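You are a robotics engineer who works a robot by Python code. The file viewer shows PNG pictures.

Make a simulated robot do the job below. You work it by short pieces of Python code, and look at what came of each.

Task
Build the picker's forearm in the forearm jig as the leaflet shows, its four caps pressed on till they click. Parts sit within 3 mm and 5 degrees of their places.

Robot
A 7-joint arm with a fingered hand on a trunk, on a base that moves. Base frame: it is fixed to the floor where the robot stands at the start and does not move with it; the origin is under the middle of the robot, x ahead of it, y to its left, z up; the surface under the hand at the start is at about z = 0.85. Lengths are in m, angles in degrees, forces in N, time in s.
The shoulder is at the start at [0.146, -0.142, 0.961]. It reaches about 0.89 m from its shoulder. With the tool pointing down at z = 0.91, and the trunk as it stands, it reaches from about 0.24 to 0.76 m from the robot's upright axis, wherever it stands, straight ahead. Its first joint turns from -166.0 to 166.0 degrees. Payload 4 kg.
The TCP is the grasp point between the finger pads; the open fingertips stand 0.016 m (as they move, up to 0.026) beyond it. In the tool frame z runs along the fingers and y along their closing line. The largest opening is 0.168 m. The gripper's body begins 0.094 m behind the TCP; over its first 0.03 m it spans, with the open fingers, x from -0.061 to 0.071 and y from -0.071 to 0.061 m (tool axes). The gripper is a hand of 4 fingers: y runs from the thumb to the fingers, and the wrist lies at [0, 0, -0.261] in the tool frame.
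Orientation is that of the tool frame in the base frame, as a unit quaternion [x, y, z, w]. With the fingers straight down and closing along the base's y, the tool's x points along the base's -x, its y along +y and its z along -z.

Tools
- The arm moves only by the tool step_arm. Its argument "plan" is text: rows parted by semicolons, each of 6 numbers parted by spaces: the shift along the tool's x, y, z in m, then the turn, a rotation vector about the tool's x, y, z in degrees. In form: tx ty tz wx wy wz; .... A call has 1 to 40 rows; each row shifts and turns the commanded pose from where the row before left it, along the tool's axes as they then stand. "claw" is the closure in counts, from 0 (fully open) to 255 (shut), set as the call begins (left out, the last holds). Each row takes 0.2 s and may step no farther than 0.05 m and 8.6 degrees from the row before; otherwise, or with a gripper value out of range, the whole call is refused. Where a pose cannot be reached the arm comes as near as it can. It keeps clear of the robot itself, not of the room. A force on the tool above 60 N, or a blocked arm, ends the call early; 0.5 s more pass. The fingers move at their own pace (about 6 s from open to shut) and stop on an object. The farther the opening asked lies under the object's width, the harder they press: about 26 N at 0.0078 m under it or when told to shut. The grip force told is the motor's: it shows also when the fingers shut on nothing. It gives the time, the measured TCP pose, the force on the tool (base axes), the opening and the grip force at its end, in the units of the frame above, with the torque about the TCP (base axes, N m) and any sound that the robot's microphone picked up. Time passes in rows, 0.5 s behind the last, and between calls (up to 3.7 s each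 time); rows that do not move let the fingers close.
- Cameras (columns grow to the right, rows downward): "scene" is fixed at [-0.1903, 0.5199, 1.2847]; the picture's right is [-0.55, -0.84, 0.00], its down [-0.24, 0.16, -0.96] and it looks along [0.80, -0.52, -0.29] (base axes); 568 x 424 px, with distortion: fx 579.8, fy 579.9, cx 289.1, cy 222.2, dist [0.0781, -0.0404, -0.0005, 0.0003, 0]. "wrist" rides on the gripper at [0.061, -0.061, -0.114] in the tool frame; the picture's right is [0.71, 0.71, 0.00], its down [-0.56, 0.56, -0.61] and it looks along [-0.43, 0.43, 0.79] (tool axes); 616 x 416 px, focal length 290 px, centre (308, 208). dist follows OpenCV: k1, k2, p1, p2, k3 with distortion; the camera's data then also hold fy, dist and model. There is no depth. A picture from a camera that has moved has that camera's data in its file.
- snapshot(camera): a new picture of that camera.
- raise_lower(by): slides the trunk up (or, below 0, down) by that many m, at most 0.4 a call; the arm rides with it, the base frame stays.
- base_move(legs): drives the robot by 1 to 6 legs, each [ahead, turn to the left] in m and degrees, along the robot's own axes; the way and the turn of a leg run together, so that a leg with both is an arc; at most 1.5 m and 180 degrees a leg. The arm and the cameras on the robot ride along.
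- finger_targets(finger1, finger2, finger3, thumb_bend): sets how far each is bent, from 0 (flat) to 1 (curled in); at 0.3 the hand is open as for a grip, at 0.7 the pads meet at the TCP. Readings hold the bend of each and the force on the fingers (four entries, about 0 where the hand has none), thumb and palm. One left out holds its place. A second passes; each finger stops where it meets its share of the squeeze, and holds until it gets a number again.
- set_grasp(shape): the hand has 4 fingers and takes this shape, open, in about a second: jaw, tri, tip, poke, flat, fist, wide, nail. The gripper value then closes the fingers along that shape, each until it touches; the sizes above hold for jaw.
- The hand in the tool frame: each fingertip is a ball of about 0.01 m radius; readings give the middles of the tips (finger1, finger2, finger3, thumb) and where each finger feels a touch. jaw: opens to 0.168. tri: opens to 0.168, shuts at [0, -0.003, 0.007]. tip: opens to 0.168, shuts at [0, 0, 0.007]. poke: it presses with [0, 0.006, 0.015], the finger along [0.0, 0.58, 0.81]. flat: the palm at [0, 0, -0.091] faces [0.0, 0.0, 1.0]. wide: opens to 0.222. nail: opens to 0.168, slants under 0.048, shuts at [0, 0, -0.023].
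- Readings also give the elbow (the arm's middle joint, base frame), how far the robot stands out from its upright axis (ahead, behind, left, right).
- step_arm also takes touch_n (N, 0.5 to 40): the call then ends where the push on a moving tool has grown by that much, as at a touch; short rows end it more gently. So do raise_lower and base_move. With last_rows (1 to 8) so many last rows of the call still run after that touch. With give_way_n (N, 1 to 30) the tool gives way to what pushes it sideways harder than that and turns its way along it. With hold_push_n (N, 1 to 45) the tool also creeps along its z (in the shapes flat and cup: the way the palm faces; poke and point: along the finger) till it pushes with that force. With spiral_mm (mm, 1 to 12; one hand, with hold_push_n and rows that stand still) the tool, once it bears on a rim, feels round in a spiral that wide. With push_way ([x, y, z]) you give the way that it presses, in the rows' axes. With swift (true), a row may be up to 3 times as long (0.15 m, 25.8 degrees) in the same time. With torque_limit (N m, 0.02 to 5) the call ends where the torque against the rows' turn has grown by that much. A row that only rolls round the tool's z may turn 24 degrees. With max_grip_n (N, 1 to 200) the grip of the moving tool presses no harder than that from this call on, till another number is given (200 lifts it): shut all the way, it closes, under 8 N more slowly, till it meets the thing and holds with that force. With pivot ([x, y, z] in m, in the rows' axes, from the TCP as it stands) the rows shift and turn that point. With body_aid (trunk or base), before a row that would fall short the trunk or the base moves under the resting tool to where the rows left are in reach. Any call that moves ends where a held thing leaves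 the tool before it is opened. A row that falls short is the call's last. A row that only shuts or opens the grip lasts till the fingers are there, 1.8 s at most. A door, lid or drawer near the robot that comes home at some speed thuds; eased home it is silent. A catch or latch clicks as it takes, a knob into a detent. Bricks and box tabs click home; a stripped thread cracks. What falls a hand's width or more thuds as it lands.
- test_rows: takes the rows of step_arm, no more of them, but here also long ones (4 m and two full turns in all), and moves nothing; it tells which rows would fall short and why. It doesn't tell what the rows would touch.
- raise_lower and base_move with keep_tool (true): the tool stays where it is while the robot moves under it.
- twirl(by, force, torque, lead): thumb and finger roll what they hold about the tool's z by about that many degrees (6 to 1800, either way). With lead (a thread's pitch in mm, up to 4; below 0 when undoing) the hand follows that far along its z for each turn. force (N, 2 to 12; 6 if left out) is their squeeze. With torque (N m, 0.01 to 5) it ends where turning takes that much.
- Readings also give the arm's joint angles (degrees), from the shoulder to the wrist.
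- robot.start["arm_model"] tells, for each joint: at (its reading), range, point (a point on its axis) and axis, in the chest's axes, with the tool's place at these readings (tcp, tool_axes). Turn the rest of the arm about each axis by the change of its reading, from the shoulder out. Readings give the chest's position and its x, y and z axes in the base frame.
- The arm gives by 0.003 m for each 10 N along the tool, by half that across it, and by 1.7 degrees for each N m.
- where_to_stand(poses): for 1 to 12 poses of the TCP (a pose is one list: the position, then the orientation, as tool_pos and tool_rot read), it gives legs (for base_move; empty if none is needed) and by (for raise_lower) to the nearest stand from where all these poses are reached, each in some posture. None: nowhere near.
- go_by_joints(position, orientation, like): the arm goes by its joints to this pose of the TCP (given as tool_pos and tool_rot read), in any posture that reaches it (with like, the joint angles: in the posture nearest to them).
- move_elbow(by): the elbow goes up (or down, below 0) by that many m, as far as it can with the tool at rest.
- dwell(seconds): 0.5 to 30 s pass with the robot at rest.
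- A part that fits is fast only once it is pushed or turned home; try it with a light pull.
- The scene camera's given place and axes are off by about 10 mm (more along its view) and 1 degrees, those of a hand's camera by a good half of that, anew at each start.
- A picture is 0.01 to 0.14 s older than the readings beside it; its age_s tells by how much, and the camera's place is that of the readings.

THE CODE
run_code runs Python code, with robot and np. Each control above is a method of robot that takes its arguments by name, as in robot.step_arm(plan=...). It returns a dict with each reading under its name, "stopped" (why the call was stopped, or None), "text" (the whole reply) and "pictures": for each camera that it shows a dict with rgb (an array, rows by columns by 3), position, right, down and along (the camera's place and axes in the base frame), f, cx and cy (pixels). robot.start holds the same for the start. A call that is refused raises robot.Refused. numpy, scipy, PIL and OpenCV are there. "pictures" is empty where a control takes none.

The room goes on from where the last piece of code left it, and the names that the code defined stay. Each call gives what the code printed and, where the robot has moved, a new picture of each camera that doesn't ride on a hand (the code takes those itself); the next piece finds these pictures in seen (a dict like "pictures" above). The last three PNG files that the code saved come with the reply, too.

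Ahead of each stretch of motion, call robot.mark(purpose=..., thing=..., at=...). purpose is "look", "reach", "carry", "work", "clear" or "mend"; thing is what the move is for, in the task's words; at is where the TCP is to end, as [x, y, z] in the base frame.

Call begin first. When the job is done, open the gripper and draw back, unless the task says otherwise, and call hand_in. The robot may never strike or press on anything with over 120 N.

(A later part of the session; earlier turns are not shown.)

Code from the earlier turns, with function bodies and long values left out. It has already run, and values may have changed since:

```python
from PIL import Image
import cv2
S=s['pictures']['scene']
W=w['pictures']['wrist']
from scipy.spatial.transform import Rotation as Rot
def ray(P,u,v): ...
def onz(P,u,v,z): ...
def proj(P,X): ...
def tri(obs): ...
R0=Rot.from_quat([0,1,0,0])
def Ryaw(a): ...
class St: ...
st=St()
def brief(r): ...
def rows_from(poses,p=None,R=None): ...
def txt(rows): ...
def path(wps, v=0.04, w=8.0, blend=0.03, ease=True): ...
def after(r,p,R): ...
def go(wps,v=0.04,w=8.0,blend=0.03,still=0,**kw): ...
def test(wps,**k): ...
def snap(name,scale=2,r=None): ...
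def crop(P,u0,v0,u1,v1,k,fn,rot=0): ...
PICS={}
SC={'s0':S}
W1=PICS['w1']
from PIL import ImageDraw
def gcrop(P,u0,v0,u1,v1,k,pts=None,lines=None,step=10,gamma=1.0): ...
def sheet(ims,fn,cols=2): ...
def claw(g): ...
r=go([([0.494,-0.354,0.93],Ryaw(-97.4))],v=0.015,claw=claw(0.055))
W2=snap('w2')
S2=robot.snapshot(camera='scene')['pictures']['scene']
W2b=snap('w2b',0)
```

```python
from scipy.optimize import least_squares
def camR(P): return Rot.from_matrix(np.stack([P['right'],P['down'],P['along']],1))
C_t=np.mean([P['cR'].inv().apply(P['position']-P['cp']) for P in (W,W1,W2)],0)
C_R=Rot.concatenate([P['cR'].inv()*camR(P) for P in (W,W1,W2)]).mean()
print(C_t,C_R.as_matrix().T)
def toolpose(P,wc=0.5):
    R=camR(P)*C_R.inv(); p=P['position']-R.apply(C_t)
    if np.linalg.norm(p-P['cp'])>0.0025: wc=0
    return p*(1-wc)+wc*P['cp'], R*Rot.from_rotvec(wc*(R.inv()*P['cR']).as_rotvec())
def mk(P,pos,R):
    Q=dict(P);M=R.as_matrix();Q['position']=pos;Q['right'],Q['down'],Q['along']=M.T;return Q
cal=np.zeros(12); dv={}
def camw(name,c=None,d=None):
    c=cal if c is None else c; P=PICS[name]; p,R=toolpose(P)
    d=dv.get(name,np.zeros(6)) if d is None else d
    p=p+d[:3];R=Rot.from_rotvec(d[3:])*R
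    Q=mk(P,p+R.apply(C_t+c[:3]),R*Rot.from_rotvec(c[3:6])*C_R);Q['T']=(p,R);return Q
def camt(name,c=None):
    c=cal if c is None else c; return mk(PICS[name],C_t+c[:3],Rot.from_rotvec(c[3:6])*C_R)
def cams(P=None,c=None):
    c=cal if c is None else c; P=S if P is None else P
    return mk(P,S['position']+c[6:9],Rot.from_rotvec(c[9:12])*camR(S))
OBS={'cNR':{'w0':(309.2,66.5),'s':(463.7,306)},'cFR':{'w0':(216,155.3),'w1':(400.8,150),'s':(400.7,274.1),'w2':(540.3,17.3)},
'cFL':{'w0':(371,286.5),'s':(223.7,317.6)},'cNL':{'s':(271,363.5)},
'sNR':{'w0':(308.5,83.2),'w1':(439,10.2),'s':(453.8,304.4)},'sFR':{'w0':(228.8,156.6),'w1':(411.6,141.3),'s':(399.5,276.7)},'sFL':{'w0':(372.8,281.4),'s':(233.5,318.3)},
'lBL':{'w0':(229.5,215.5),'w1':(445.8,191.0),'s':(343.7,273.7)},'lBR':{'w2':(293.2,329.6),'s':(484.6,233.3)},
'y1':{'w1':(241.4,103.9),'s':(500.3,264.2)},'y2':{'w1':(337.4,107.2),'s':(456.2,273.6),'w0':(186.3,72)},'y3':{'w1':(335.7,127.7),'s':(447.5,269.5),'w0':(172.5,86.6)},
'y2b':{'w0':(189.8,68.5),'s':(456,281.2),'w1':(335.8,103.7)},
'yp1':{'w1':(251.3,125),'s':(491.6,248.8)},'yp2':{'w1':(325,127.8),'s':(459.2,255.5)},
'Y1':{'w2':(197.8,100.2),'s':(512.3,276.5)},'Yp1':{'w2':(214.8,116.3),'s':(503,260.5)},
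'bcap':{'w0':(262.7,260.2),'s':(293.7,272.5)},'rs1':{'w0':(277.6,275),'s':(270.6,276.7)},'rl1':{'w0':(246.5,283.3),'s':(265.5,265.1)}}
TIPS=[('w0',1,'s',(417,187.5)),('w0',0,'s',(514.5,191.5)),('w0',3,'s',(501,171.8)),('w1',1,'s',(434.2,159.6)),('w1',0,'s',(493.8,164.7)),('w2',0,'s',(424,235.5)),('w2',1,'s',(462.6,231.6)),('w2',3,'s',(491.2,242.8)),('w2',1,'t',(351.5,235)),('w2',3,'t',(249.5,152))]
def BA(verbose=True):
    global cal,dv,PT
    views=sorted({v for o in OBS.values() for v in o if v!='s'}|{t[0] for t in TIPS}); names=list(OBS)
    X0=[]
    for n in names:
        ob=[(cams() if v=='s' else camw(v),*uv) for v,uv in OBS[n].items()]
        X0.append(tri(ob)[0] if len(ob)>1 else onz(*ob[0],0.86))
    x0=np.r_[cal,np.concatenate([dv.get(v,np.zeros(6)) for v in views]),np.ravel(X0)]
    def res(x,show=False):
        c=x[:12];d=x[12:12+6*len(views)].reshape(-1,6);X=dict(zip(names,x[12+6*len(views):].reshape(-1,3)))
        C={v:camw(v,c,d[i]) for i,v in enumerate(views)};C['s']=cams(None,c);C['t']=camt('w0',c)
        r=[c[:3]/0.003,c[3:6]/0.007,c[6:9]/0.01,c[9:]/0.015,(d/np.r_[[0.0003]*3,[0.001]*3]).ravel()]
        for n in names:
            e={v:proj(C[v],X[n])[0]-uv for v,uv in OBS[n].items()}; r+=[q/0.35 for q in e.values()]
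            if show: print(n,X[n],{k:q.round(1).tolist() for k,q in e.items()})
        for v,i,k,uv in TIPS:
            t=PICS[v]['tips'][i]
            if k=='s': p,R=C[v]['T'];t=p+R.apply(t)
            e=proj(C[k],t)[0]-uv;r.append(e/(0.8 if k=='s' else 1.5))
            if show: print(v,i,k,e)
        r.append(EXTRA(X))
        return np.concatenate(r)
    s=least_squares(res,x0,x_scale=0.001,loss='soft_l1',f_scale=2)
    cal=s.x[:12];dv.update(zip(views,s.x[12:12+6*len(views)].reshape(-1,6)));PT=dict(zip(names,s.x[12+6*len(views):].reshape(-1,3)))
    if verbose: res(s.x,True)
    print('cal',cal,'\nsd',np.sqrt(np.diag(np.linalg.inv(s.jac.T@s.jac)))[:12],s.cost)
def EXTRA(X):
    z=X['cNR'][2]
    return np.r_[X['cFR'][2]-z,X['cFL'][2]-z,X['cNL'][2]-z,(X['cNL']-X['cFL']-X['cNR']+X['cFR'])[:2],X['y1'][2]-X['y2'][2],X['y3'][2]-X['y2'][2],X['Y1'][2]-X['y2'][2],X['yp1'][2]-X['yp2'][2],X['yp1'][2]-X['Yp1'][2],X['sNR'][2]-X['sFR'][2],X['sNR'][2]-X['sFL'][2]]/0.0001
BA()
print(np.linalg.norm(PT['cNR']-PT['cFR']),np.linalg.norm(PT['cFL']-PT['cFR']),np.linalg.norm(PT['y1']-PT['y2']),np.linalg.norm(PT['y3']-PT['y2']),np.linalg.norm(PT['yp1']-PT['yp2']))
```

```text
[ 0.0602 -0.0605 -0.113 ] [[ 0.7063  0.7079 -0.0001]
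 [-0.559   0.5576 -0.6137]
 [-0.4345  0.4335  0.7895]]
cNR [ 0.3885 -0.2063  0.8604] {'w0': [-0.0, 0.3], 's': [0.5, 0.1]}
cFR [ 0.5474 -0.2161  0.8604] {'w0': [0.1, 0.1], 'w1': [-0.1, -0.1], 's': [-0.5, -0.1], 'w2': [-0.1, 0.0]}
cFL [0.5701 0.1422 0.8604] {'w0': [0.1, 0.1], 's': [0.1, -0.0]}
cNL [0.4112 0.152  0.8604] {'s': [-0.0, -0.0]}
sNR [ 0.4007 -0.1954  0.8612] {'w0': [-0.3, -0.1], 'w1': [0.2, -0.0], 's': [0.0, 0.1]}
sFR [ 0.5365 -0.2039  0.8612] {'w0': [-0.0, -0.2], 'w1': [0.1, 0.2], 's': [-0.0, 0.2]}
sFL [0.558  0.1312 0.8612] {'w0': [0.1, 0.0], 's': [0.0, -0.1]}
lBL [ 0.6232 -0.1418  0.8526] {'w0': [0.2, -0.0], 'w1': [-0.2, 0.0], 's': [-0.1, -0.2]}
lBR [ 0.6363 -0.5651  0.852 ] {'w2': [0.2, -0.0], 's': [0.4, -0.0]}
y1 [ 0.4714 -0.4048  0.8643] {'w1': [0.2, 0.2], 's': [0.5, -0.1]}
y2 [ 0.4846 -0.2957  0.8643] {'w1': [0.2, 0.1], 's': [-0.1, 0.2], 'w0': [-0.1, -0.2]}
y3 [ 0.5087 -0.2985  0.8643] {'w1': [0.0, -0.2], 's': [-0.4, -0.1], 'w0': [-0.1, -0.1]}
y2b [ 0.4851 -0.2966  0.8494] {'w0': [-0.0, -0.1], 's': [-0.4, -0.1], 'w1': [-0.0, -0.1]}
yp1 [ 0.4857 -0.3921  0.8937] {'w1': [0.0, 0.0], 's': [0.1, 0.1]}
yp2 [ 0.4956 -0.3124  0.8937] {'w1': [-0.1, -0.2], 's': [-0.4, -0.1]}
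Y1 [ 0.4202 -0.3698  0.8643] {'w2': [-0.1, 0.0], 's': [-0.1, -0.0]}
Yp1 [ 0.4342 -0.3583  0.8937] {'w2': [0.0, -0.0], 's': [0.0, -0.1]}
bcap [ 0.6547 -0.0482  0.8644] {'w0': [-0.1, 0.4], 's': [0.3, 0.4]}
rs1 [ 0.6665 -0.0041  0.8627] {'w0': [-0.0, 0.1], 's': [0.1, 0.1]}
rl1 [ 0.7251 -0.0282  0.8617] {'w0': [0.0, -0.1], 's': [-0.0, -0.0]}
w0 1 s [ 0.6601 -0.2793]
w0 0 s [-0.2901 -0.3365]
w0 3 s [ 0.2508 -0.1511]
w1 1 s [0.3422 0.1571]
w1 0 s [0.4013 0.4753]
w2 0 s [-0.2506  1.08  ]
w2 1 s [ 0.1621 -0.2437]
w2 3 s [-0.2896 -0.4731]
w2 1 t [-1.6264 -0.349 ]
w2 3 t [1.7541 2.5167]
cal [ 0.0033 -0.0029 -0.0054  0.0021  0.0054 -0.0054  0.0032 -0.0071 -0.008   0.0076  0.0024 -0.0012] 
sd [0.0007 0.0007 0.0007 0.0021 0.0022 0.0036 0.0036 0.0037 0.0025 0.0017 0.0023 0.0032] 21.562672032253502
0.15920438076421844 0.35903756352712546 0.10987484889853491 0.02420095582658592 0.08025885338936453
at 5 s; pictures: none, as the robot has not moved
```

```python
C2=camw('w2')
a=np.array([onz(C2,u,v,0.8643) for u,v in [(197.8,100.2),(227.3,127.4),(284,0),(354.3,0)]]);print(a)
d1=a[2]-a[0];d2=a[3]-a[1];print(np.degrees(np.arctan2(d1[1],d1[0])),np.degrees(np.arctan2(d2[1],d2[0])))
d=d1/np.linalg.norm(d1)+d2/np.linalg.norm(d2);d/=np.linalg.norm(d)
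yb=(a[0]+a[1])/2+0.055*d;print(yb,PT['Yp1']+0.04*d,onz(cams(),467.3,267,0.8937))
J=(PT['cNR']+PT['cFL'])/2; e=PT['cFL']-PT['cFR']; jy=np.degrees(np.arctan2(e[1],e[0]))-90; print(J,jy)
def ortho(C,ctr,yaw,z,hx,hy,ppm=8,grid=0.01,gamma=1):
    # top view: image up = local +x, image left = local +y
    n,m=int(2*hx*1000*ppm),int(2*hy*1000*ppm)
    xs=hx-(np.arange(n)+.5)/ppm/1000; ys=hy-(np.arange(m)+.5)/ppm/1000
    X,Y=np.meshgrid(xs,ys,indexing='ij'); L=np.stack([X.ravel(),Y.ravel(),0*X.ravel()],1)
    Wd=Rot.from_euler('z',yaw,degrees=True).apply(L)+[ctr[0],ctr[1],z]
    uv=proj(C,Wd).reshape(n,m,2).astype(np.float32)
    a=C['rgb'] if gamma==1 else (255*(C['rgb']/255.)**gamma).astype(np.uint8)
    im=Image.fromarray(cv2.remap(a,uv[...,0],uv[...,1],cv2.INTER_CUBIC));dr=ImageDraw.Draw(im)
    for gx in np.arange(-int(hx/grid),int(hx/grid)+1)*grid:
        dr.text((0,(hx-gx)*1000*ppm-5),'%d'%round(gx*1000),fill=(0,160,0))
        for gy in np.arange(-int(hy/grid),int(hy/grid)+1)*grid:
            x,y=(hy-gy)*1000*ppm,(hx-gx)*1000*ppm;dr.line([x-3,y,x+3,y],fill=(0,200,0));dr.line([x,y-3,x,y+3],fill=(0,200,0))
    for gy in np.arange(-int(hy/grid),int(hy/grid)+1)*grid: dr.text(((hy-gy)*1000*ppm-6,0),'%d'%round(gy*1000),fill=(0,160,0))
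    return im
RJ=Rot.from_euler('z',jy,degrees=True)
sheet([ortho(camw('w0'),J+RJ.apply([0,0.14,0]),jy,0.865,0.07,0.03,6),ortho(cams(),J+RJ.apply([0,0.14,0]),jy,0.865,0.07,0.03,6),ortho(camw('w0'),J+RJ.apply([0,-0.14,0]),jy,0.865,0.07,0.03,6),ortho(camw('w1'),J+RJ.apply([0,-0.14,0]),jy,0.865,0.07,0.03,6)],'a.png',4)
print([onz(camw('w1'),u/2,v/2,0.8643) for u,v in [(74,114),(92,162),(180,168)]])
```

```text
[[ 0.4202 -0.3698  0.8643]
 [ 0.4432 -0.3742  0.8643]
 [ 0.4334 -0.2953  0.8643]
 [ 0.462  -0.273   0.8643]]
80.00506944281955 79.47877760798568
[ 0.4415 -0.3179  0.8643] [ 0.4414 -0.3189  0.8937] [ 0.4475 -0.279   0.8937]
[ 0.4793 -0.0321  0.8604] -3.621734585233554
[array([ 0.4054, -0.605 ,  0.8643]), array([ 0.4285, -0.6106,  0.8643]), array([ 0.4356, -0.5648,  0.8643])]
at 5 s; pictures: a.png
```

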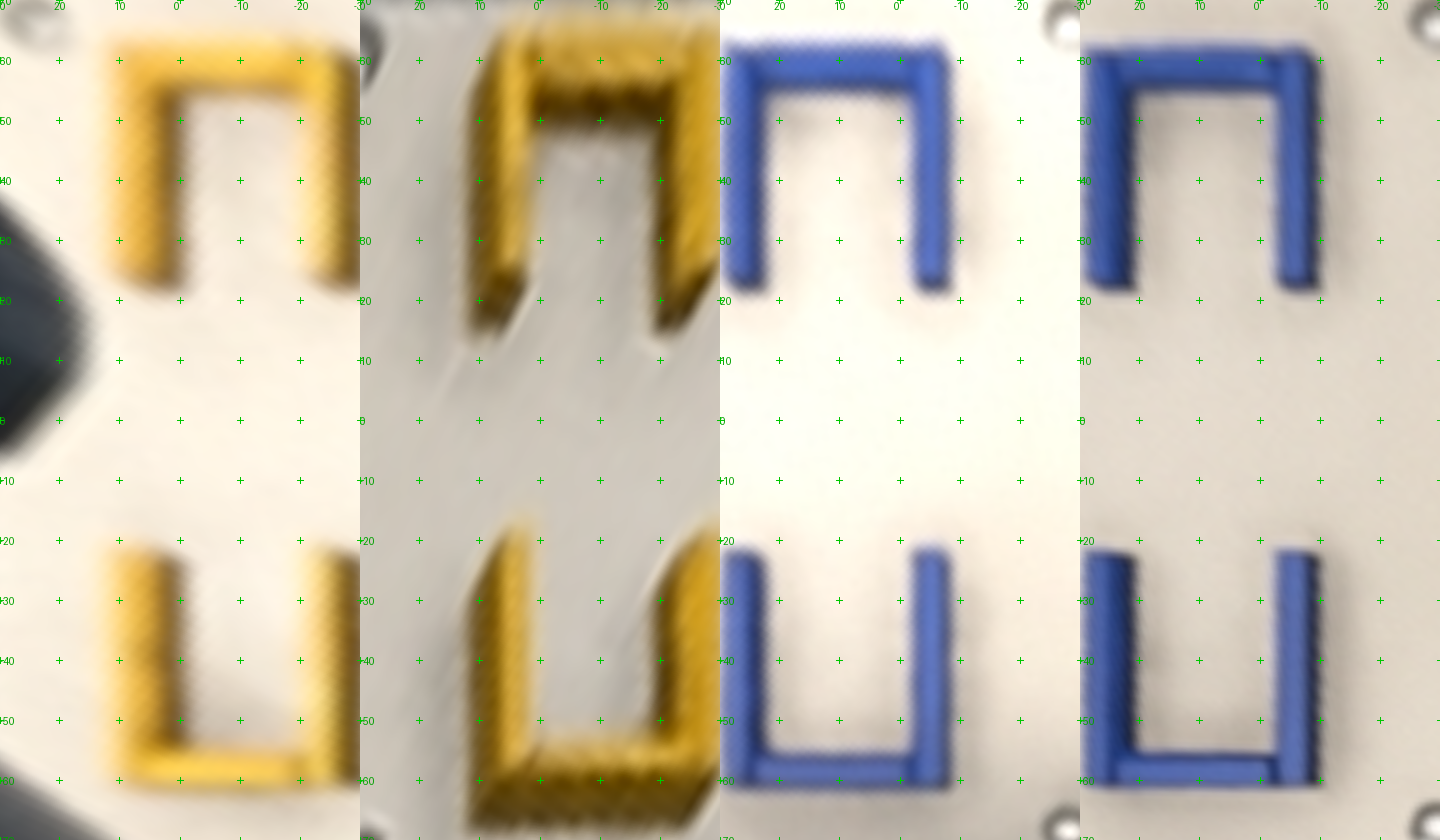

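```python
g=np.array([0.4413,-0.3185,0.868])
robot.mark(purpose='reach',thing='yellow crossbar',at=g.tolist())
r=go([([g[0],g[1],0.915],Ryaw(-100)),(g,Ryaw(-100))],v=0.015,blend=0.02,claw=claw(0.04),still=1)
print(r['fingertips'])
W3=snap('w3');C=camw('w3');print(C['T'][0])
ortho(C,g,-100,0.8643,0.07,0.04,6).save('a.png')
```

```text
t 7.8 pos [ 0.4386 -0.3171  0.8809] cmd [ 0.4413 -0.3185  0.868 ] eul [  -1.12   -0.26 -100.06] F [-4.7, 1.1, 33.4] M [0.17, 0.94, 0.03] gap 0.0421 grip 0.0 ff [0.1, 0.0, 0.0, 0.0, 33.4, 0.0] stop None
   > touch: [-, -, -, [0.0009, -0.0271, 0.0165]]
   > joints allow a turn about the tool's z of: [210.0, -160.0]
[[0.1242, -0.0007, -0.0127], [-0.0001, 0.0303, 0.0069], [-0.1236, -0.0005, -0.0136], [-0.0002, -0.0269, 0.0049]]
[ 0.4389 -0.3178  0.8809]
at 8 s; pictures: scene, w3.png, a.png
```

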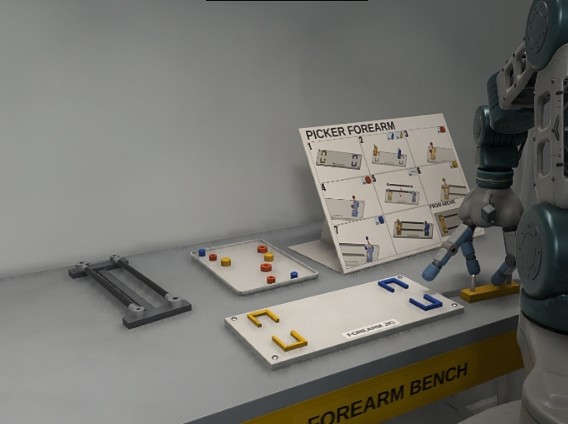

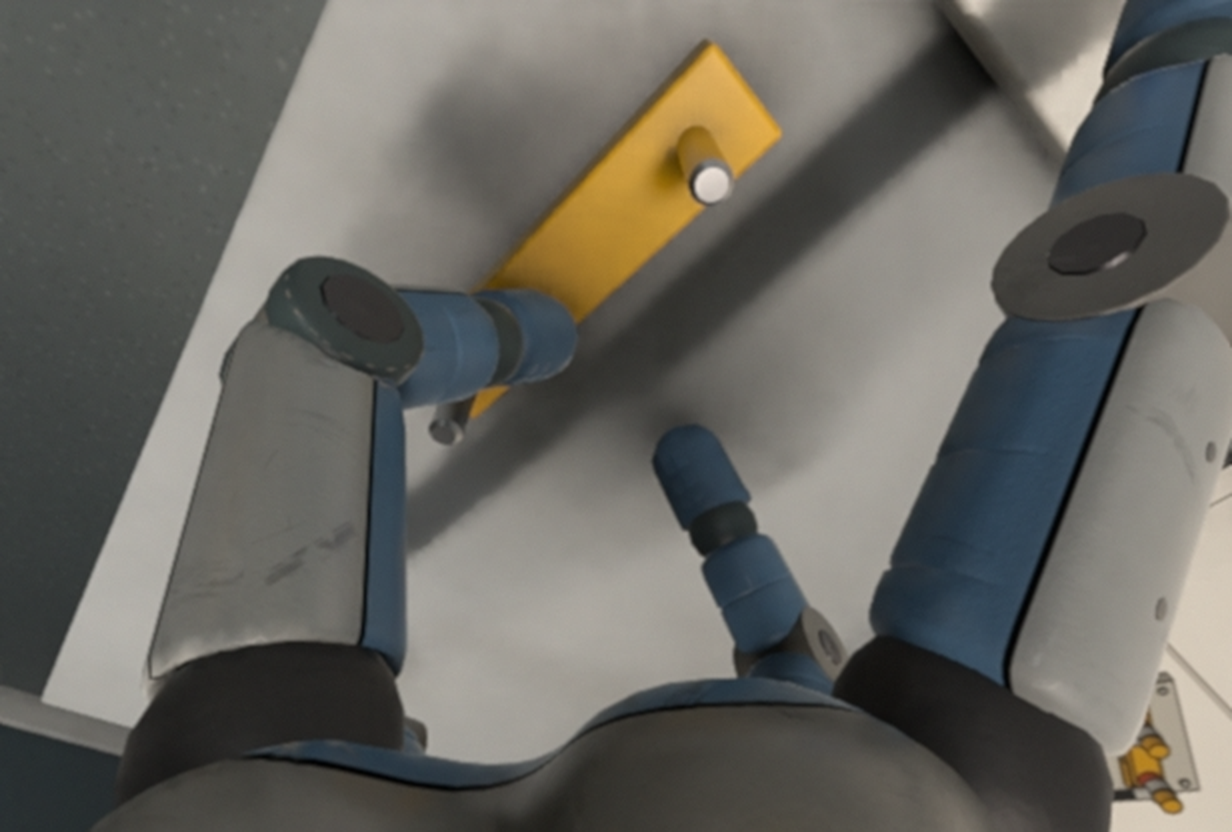

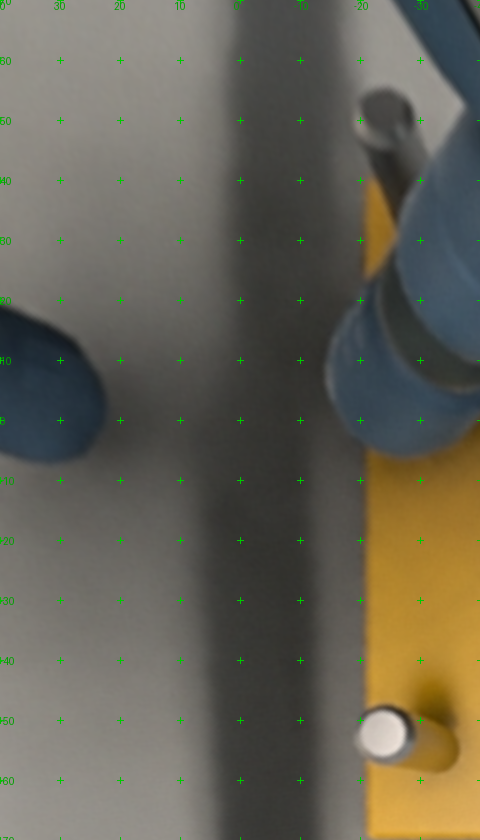

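```python
W3b=snap('w3b',0);C=camw('w3b')
print(np.abs(W3b['rgb'].astype(float)-W3['rgb']).mean())
print('edge',[onz(C,u/2,v/2,0.85) for u,v in [(328,0),(42,700)]])
a=np.array([onz(C,u/2-.25,v/2-.25,0.8643) for u,v in [(709,41),(783,134),(581,322)]]);print(a)
d=a[2]-a[1];d/=np.linalg.norm(d);yb=(a[0]+a[1])/2+0.055*d;print(yb,np.degrees(np.arctan2(d[1],d[0])))
print(onz(C,711/2-.25,185/2-.25,0.8937),onz(C,445/2-.25,432/2-.25,0.8937))
ortho(C,yb,-100,0.8643,0.07,0.04,6).save('a.png')
```

```text
0.8516548555611055
edge [array([ 0.3403, -0.2834,  0.85  ]), array([ 0.3158, -0.6705,  0.85  ])]
[[ 0.4087 -0.2425  0.8643]
 [ 0.4325 -0.2461  0.8643]
 [ 0.422  -0.3089  0.8643]]
[ 0.4115 -0.2985  0.8643] -99.53431635532438
[ 0.4189 -0.2589  0.8937] [ 0.4048 -0.338   0.8937]
at 8 s; pictures: a.png
```

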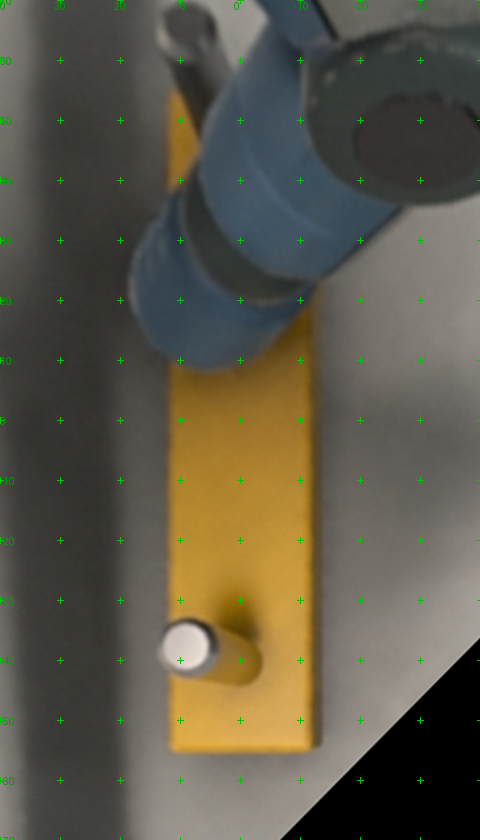

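```python
g=np.array([0.4117,-0.2985,0.868])
robot.mark(purpose='mend',thing='yellow crossbar',at=[g[0],g[1],0.889])
r=go([([0.4405,-0.318,0.891],Ryaw(-100)),([g[0],g[1],0.889],Ryaw(-99.8))],v=0.02,blend=0.004,claw=claw(0.046))
W4=snap('w4');C=camw('w4');print(C['T'][0])
ortho(C,g,-99.8,0.8643,0.07,0.04,6).save('a.png')
```

```text
t 8.9 pos [ 0.4109 -0.2978  0.8893] cmd [ 0.4117 -0.2985  0.889 ] eul [  0.09  -0.07 -99.66] F [-0.4, 0.7, -0.2] M [0.0, 0.0, 0.01] gap 0.0461 grip 0.0 ff [0.0, 0.1, 0.0, 0.1, 0.0, 0.0] stop None
   > joints allow a turn about the tool's z of: [220.0, -160.0]
[ 0.4115 -0.2975  0.8892]
at 9 s; pictures: scene, w4.png, a.png
```

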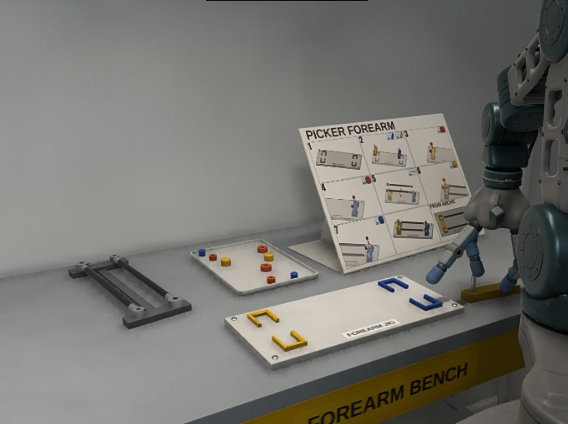

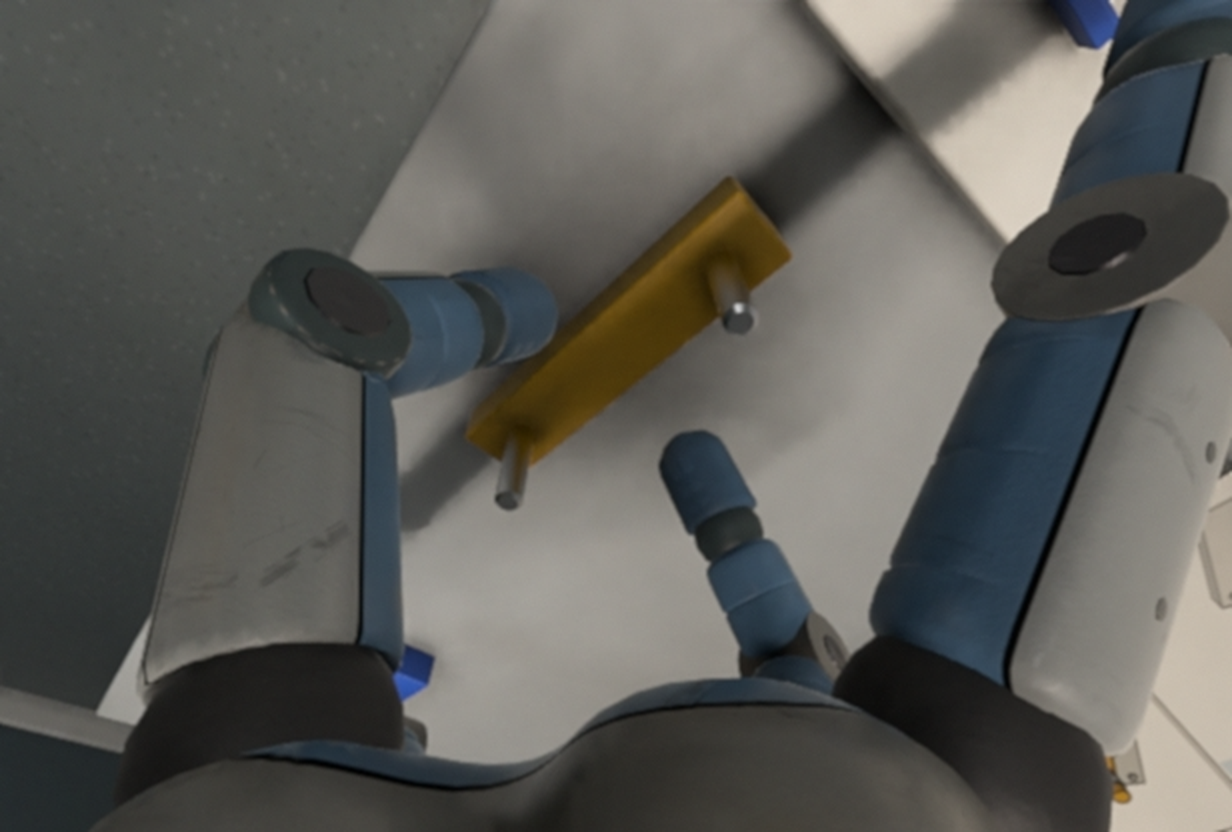

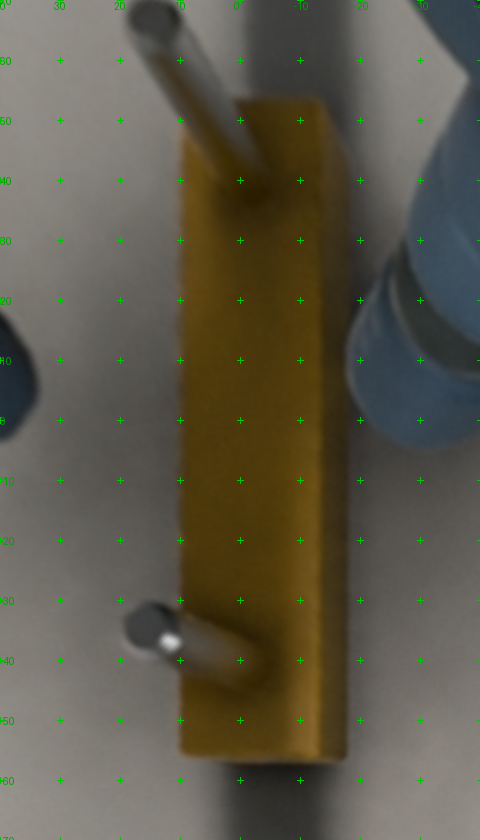

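```python
g=np.array([0.4105,-0.2978,0.868])
robot.mark(purpose='reach',thing='yellow crossbar',at=g.tolist())
r=go([(g,Ryaw(-99.8))],v=0.01,touch_n=5,claw=claw(0.034))
W5=snap('w5',0);C=camw('w5');a=ortho(C,g,-99.8,0.8643,0.07,0.04,6)
def hold(n=1,**kw):
    r=robot.step_arm(plan=txt([np.zeros(6)]*n),**kw); return after(r,st.p,st.R)
if not r['stopped']:
    r=hold(1,claw=claw(0.012),max_grip_n=18);print(r['fingertips'])
W6=snap('w6');C=camw('w6');print(C['T'][0])
sheet([a,ortho(C,g,-99.8,0.8643,0.07,0.04,6)],'a.png')
```

```text
t 10.1 pos [ 0.4096 -0.2984  0.8682] cmd [ 0.4105 -0.2978  0.868 ] eul [  0.     0.   -99.66] F [-0.4, 0.0, 1.9] M [0.01, 0.02, 0.0] gap 0.034 grip 0.1 ff [0.0, 0.0, 0.1, 0.0, 0.7, 0.0] stop None
   > touch: [-, -, -, [0.0008, -0.0278, 0.0175]]
   > joints allow a turn about the tool's z of: [220.0, -160.0]
t 11.2 pos [ 0.4097 -0.2984  0.8682] cmd [ 0.4105 -0.2978  0.868 ] eul [  0.24   0.1  -99.82] F [0.6, -1.0, 1.3] M [0.3, -0.06, -0.04] gap 0.0273 grip 18.1 ff [2.3, 14.2, 0.1, 0.0, 14.1, 0.1] stop None
   > mean force: [-0.04, -0.09, 0.76]
   > touch: [[0.1243, -0.0012, -0.0009], [0.0, 0.0118, 0.0035], -, [0.0002, -0.0112, 0.0048]]
   > joints allow a turn about the tool's z of: [220.0, -160.0]
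[[0.1144, -0.0002, -0.0038], [-0.0003, 0.0182, 0.0046], [-0.1103, -0.0002, -0.0019], [0.0001, -0.0194, 0.0049]]
[ 0.4101 -0.2975  0.8675]
at 11 s; pictures: scene, w6.png, a.png
```

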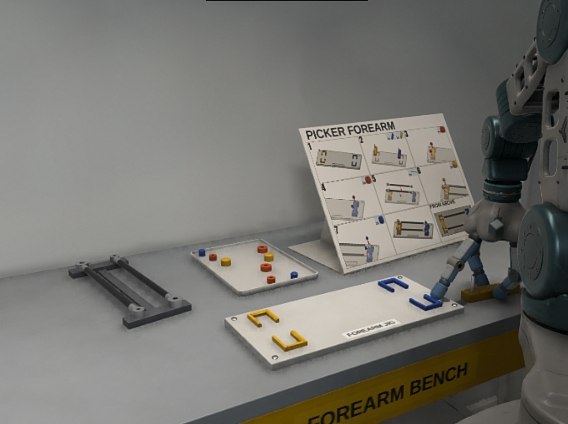

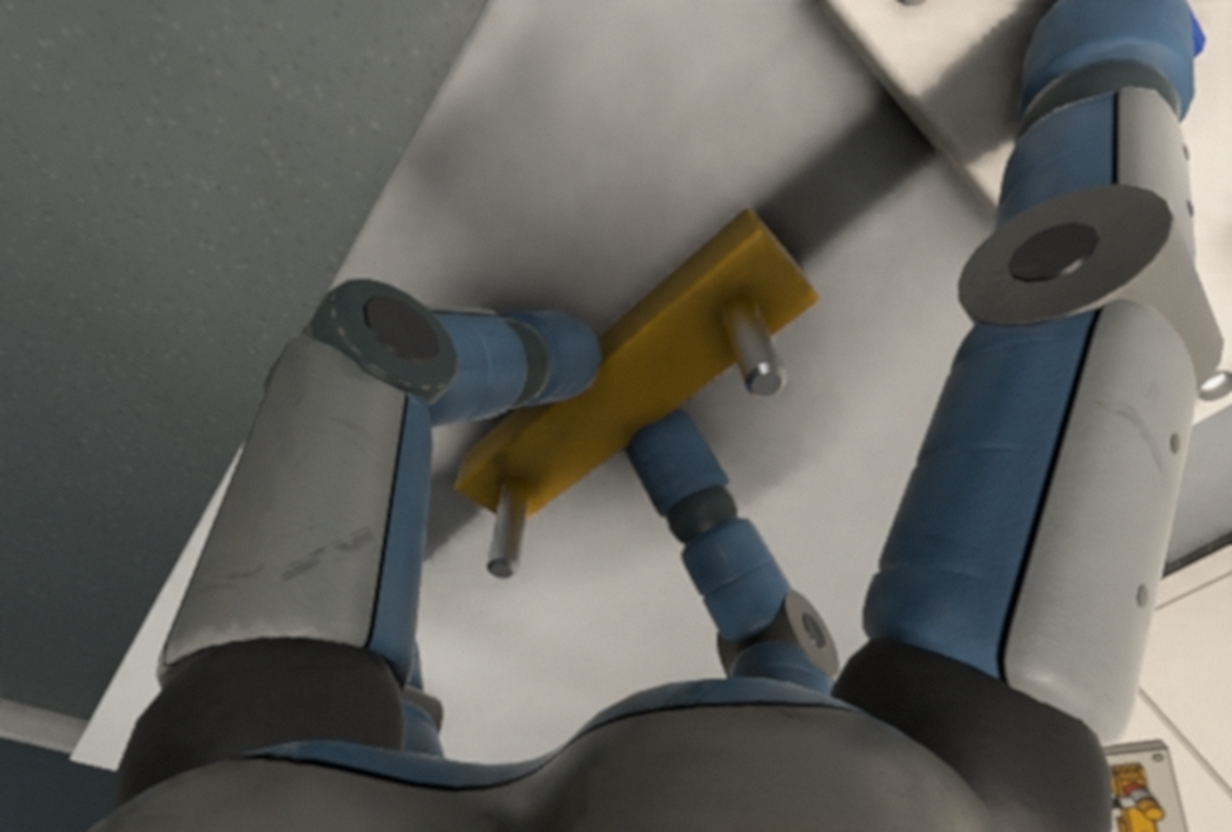

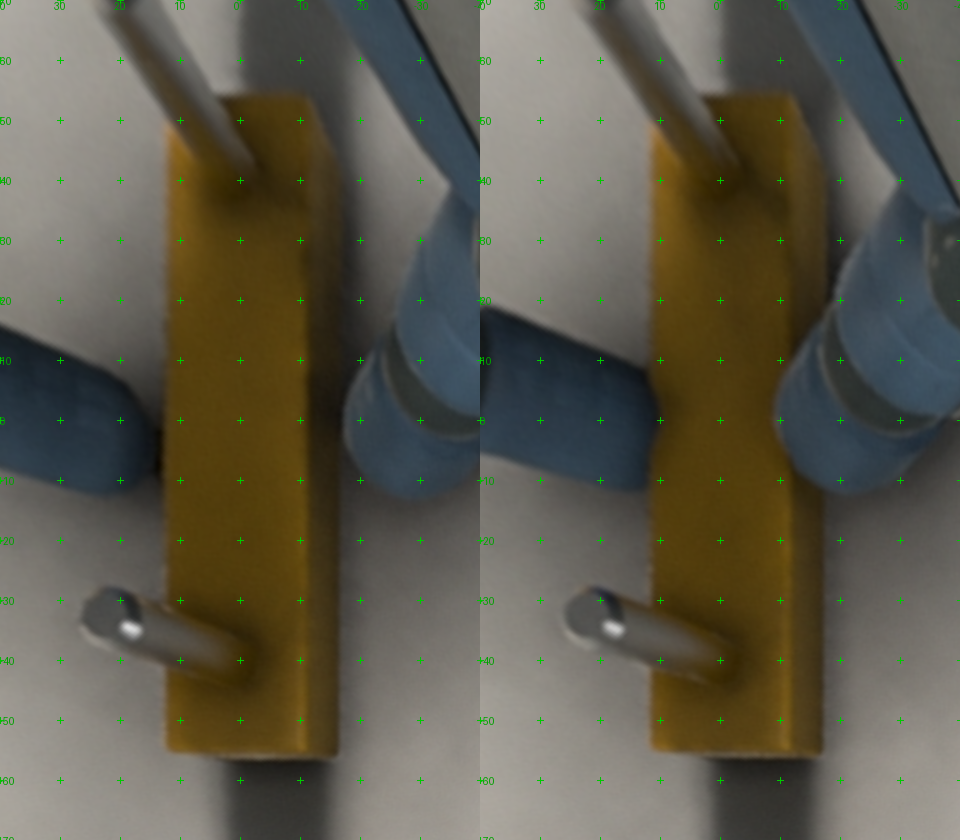

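```python
YP=J+RJ.apply([0,0.13,0]);BP=J+RJ.apply([0,-0.13,0]);print(YP,BP)
wps=[([g[0],g[1],0.93],Ryaw(-99.8)),([YP[0],YP[1]-0.02,0.935],Ryaw(jy)),([YP[0],YP[1],0.90],Ryaw(jy))]
test(wps)
robot.mark(purpose='carry',thing='yellow crossbar',at=[YP[0],YP[1],0.90])
r=go(wps,v=0.03)
print(r['fingertips'],r['joint angles'])
W7=snap('w7');C=camw('w7');print(C['T'][0])
sheet([ortho(C,YP,jy,0.865,0.07,0.04,6),ortho(C,YP,jy,C['T'][0][2]-0.0032,0.07,0.04,6)],'a.png')
```

```text
[0.4875 0.0977 0.8604] [ 0.4711 -0.1618  0.8604]
15 every row is in reach
fingertips at the last pose, as now bent (base frame): [[0.374, 0.105, 0.904], [0.488, 0.116, 0.895], [0.597, 0.091, 0.902], [0.486, 0.079, 0.895]]
t 15.1 pos [0.4865 0.0989 0.9019] cmd [0.4875 0.0977 0.9   ] eul [ 0.   -0.11 -3.44] F [0.0, 0.2, -1.5] M [0.01, -0.02, -0.01] gap 0.0273 grip 18.8 ff [0.0, 14.3, 0.1, 0.0, 14.2, 0.1] stop None
   > touch: [-, [-0.0006, 0.0126, 0.0043], -, [-0.0004, -0.0116, 0.0049]]
   > joints allow a turn about the tool's z of: [250.0, -120.0]
[[0.102, 0.0, 0.0026], [-0.0003, 0.0182, 0.0046], [-0.0979, -0.0004, 0.0052], [0.0001, -0.0194, 0.0049]] [15.5, -43.9, 2.8, 123.0, 0.1, 54.1, -58.3]
[0.4865 0.0981 0.9005]
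at 15 s; pictures: scene, w7.png, a.png
```

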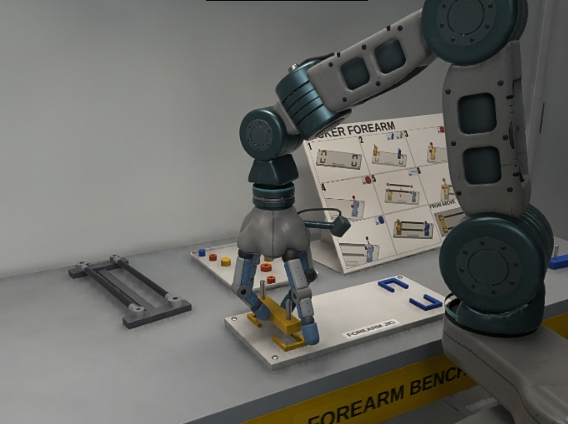

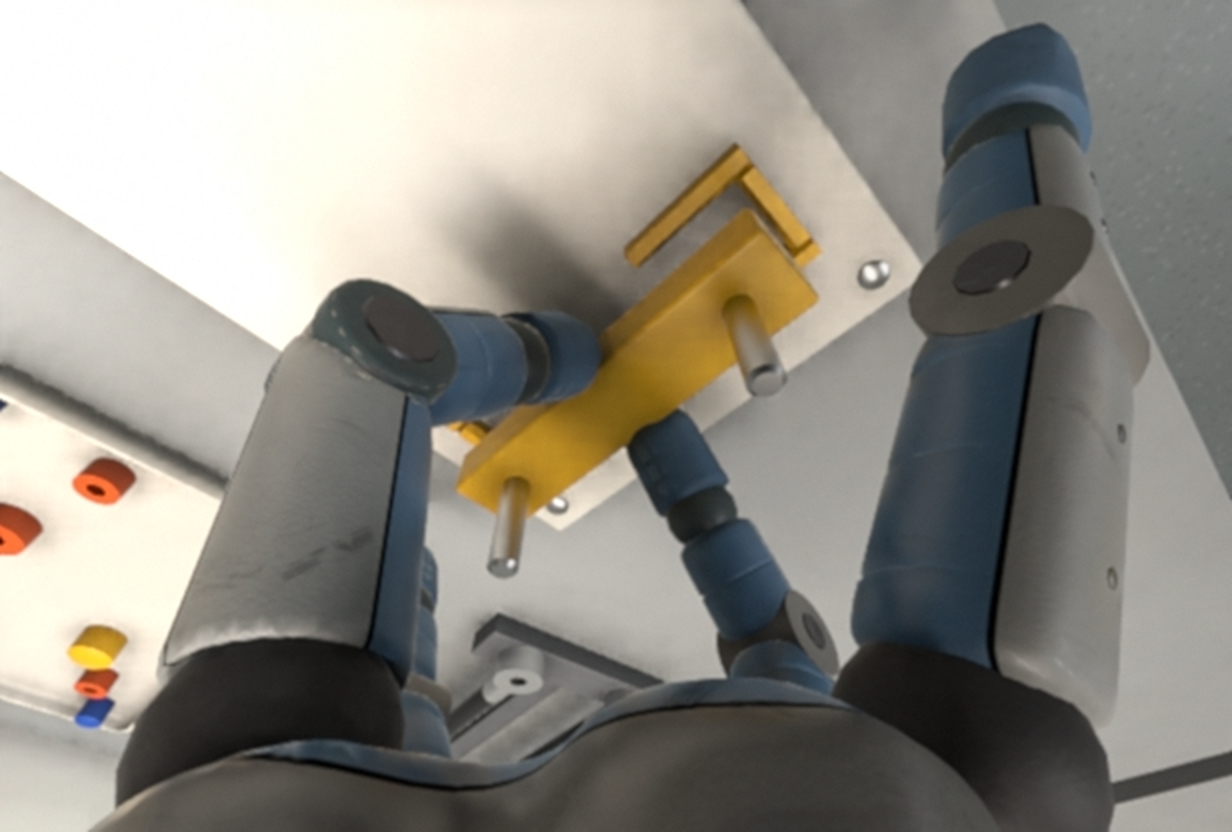

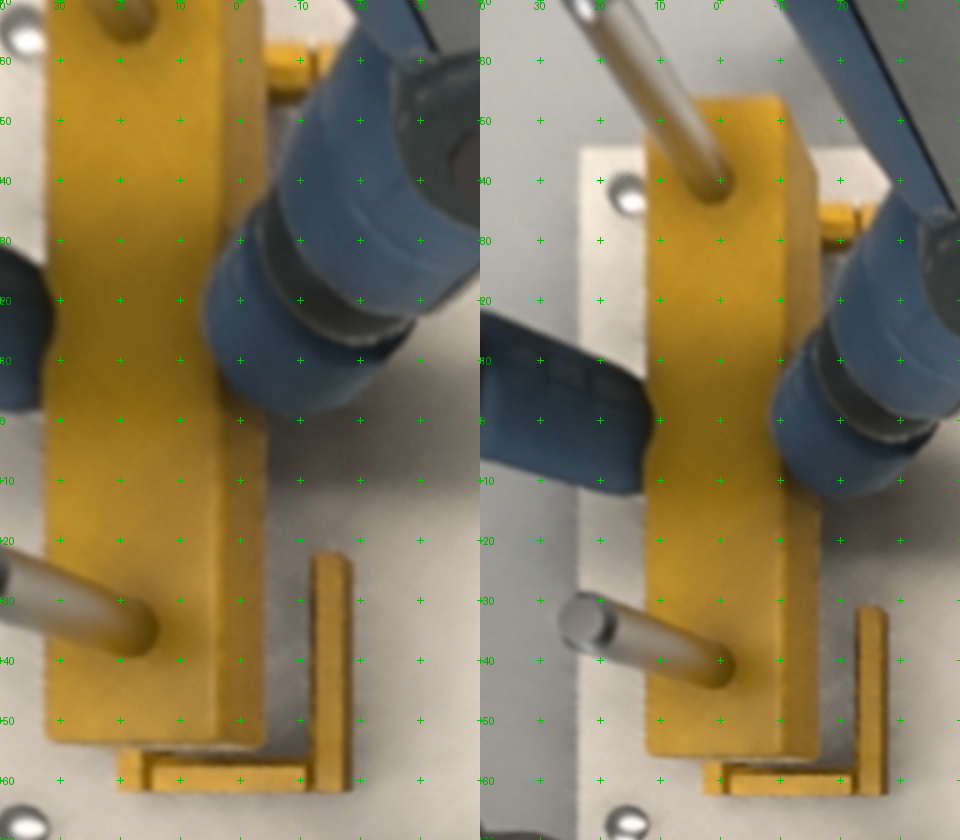

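```python
SC['s7']=seen['scene']
t=np.array([YP[0]+0.0008,YP[1],0.877])
robot.mark(purpose='carry',thing='yellow crossbar',at=t.tolist())
r=go([(t,Ryaw(jy))],v=0.005,touch_n=4)
print(r['fingertips'])
W8=snap('w8');C=camw('w8');print(C['T'][0])
sheet([ortho(C,YP,jy,0.865,0.07,0.04,6),ortho(C,YP,jy,0.8743,0.07,0.04,6)],'a.png')
```

```text
t 16.9 pos [0.4879 0.0987 0.8801] cmd [0.4879 0.0987 0.8801] eul [ 0.11  0.   -3.44] F [-3.3, 2.5, -0.5] M [0.0, -0.01, -0.01] gap 0.0277 grip 18.4 ff [0.1, 16.0, 0.0, 0.0, 14.6, 0.2] stop stopped in row 5: the force on the tool changed by as much as was asked; the commanded pose now lies on the row's line, as far along as the tool got
   > touch: [-, [-0.0002, 0.012, 0.0043], -, [-0.0003, -0.0122, 0.005]]
   > joints allow a turn about the tool's z of: [250.0, -120.0]
   > stopped in row 5: the force on the tool changed by as much as was asked; the commanded pose now lies on the row's line, as far along as the tool got
[[0.102, 0.0, 0.0026], [-0.0007, 0.0179, 0.0043], [-0.0979, -0.0004, 0.0052], [0.0001, -0.0194, 0.0049]]
[0.4874 0.098  0.8801]
at 17 s; pictures: scene, w8.png, a.png
```

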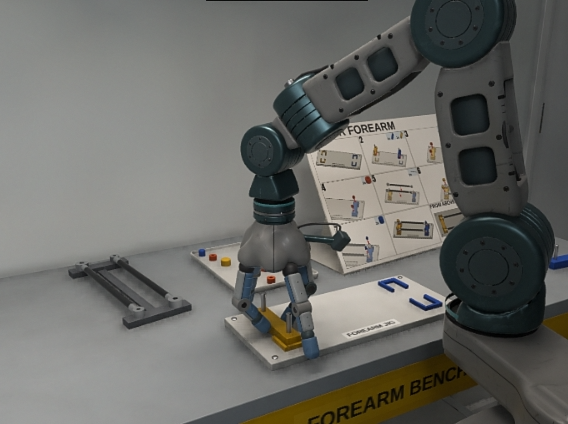

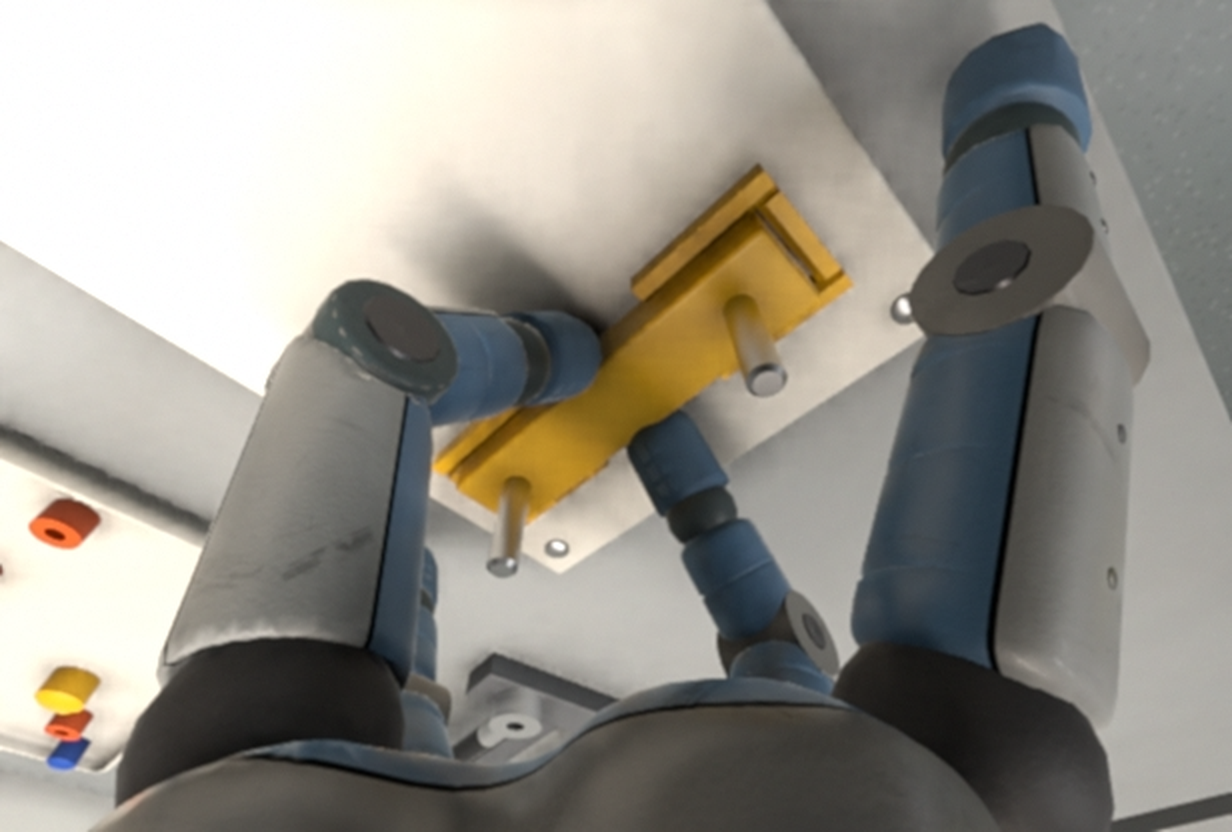

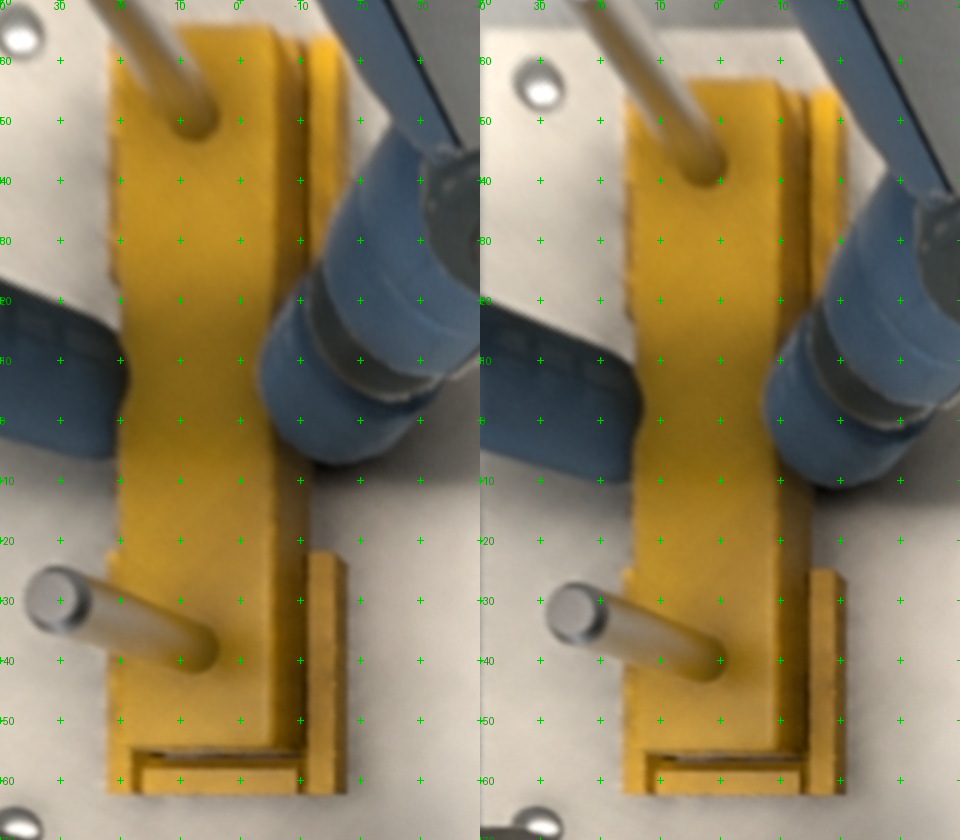

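```python
st.p=np.array([t[0],t[1],0.8801])
t2=np.array([t[0]-0.0008,t[1]+0.0006,0.8775])
r=go([(t2,Ryaw(jy))],v=0.003,still=2)
W9=snap('w9',0);C=camw('w9');print(C['T'][0])
sheet([ortho(C,YP,jy,0.865,0.07,0.04,6),ortho(C,YP,jy,0.8743,0.07,0.04,6)],'a.png')
gcrop(SC['s7'],520,220,568,285,12).save('b.png')
gcrop(W1,20,45,110,100,12).save('c.png')
```

```text
t 17.5 pos [0.4878 0.0988 0.8796] cmd [0.4875 0.0983 0.8775] eul [ 0.12 -0.23 -3.44] F [-0.5, -0.6, 5.2] M [0.01, -0.02, 0.01] gap 0.0277 grip 17.9 ff [0.0, 16.6, 0.1, 0.1, 16.2, 0.0] stop None
   > mean force: [-1.07, 0.27, 5.15]
   > touch: [-, [-0.0002, 0.0119, 0.0043], -, [0.0, -0.012, 0.0055]]
   > joints allow a turn about the tool's z of: [250.0, -120.0]
[0.4861 0.0977 0.8796]
at 18 s; pictures: scene, a.png, b.png, c.png
```

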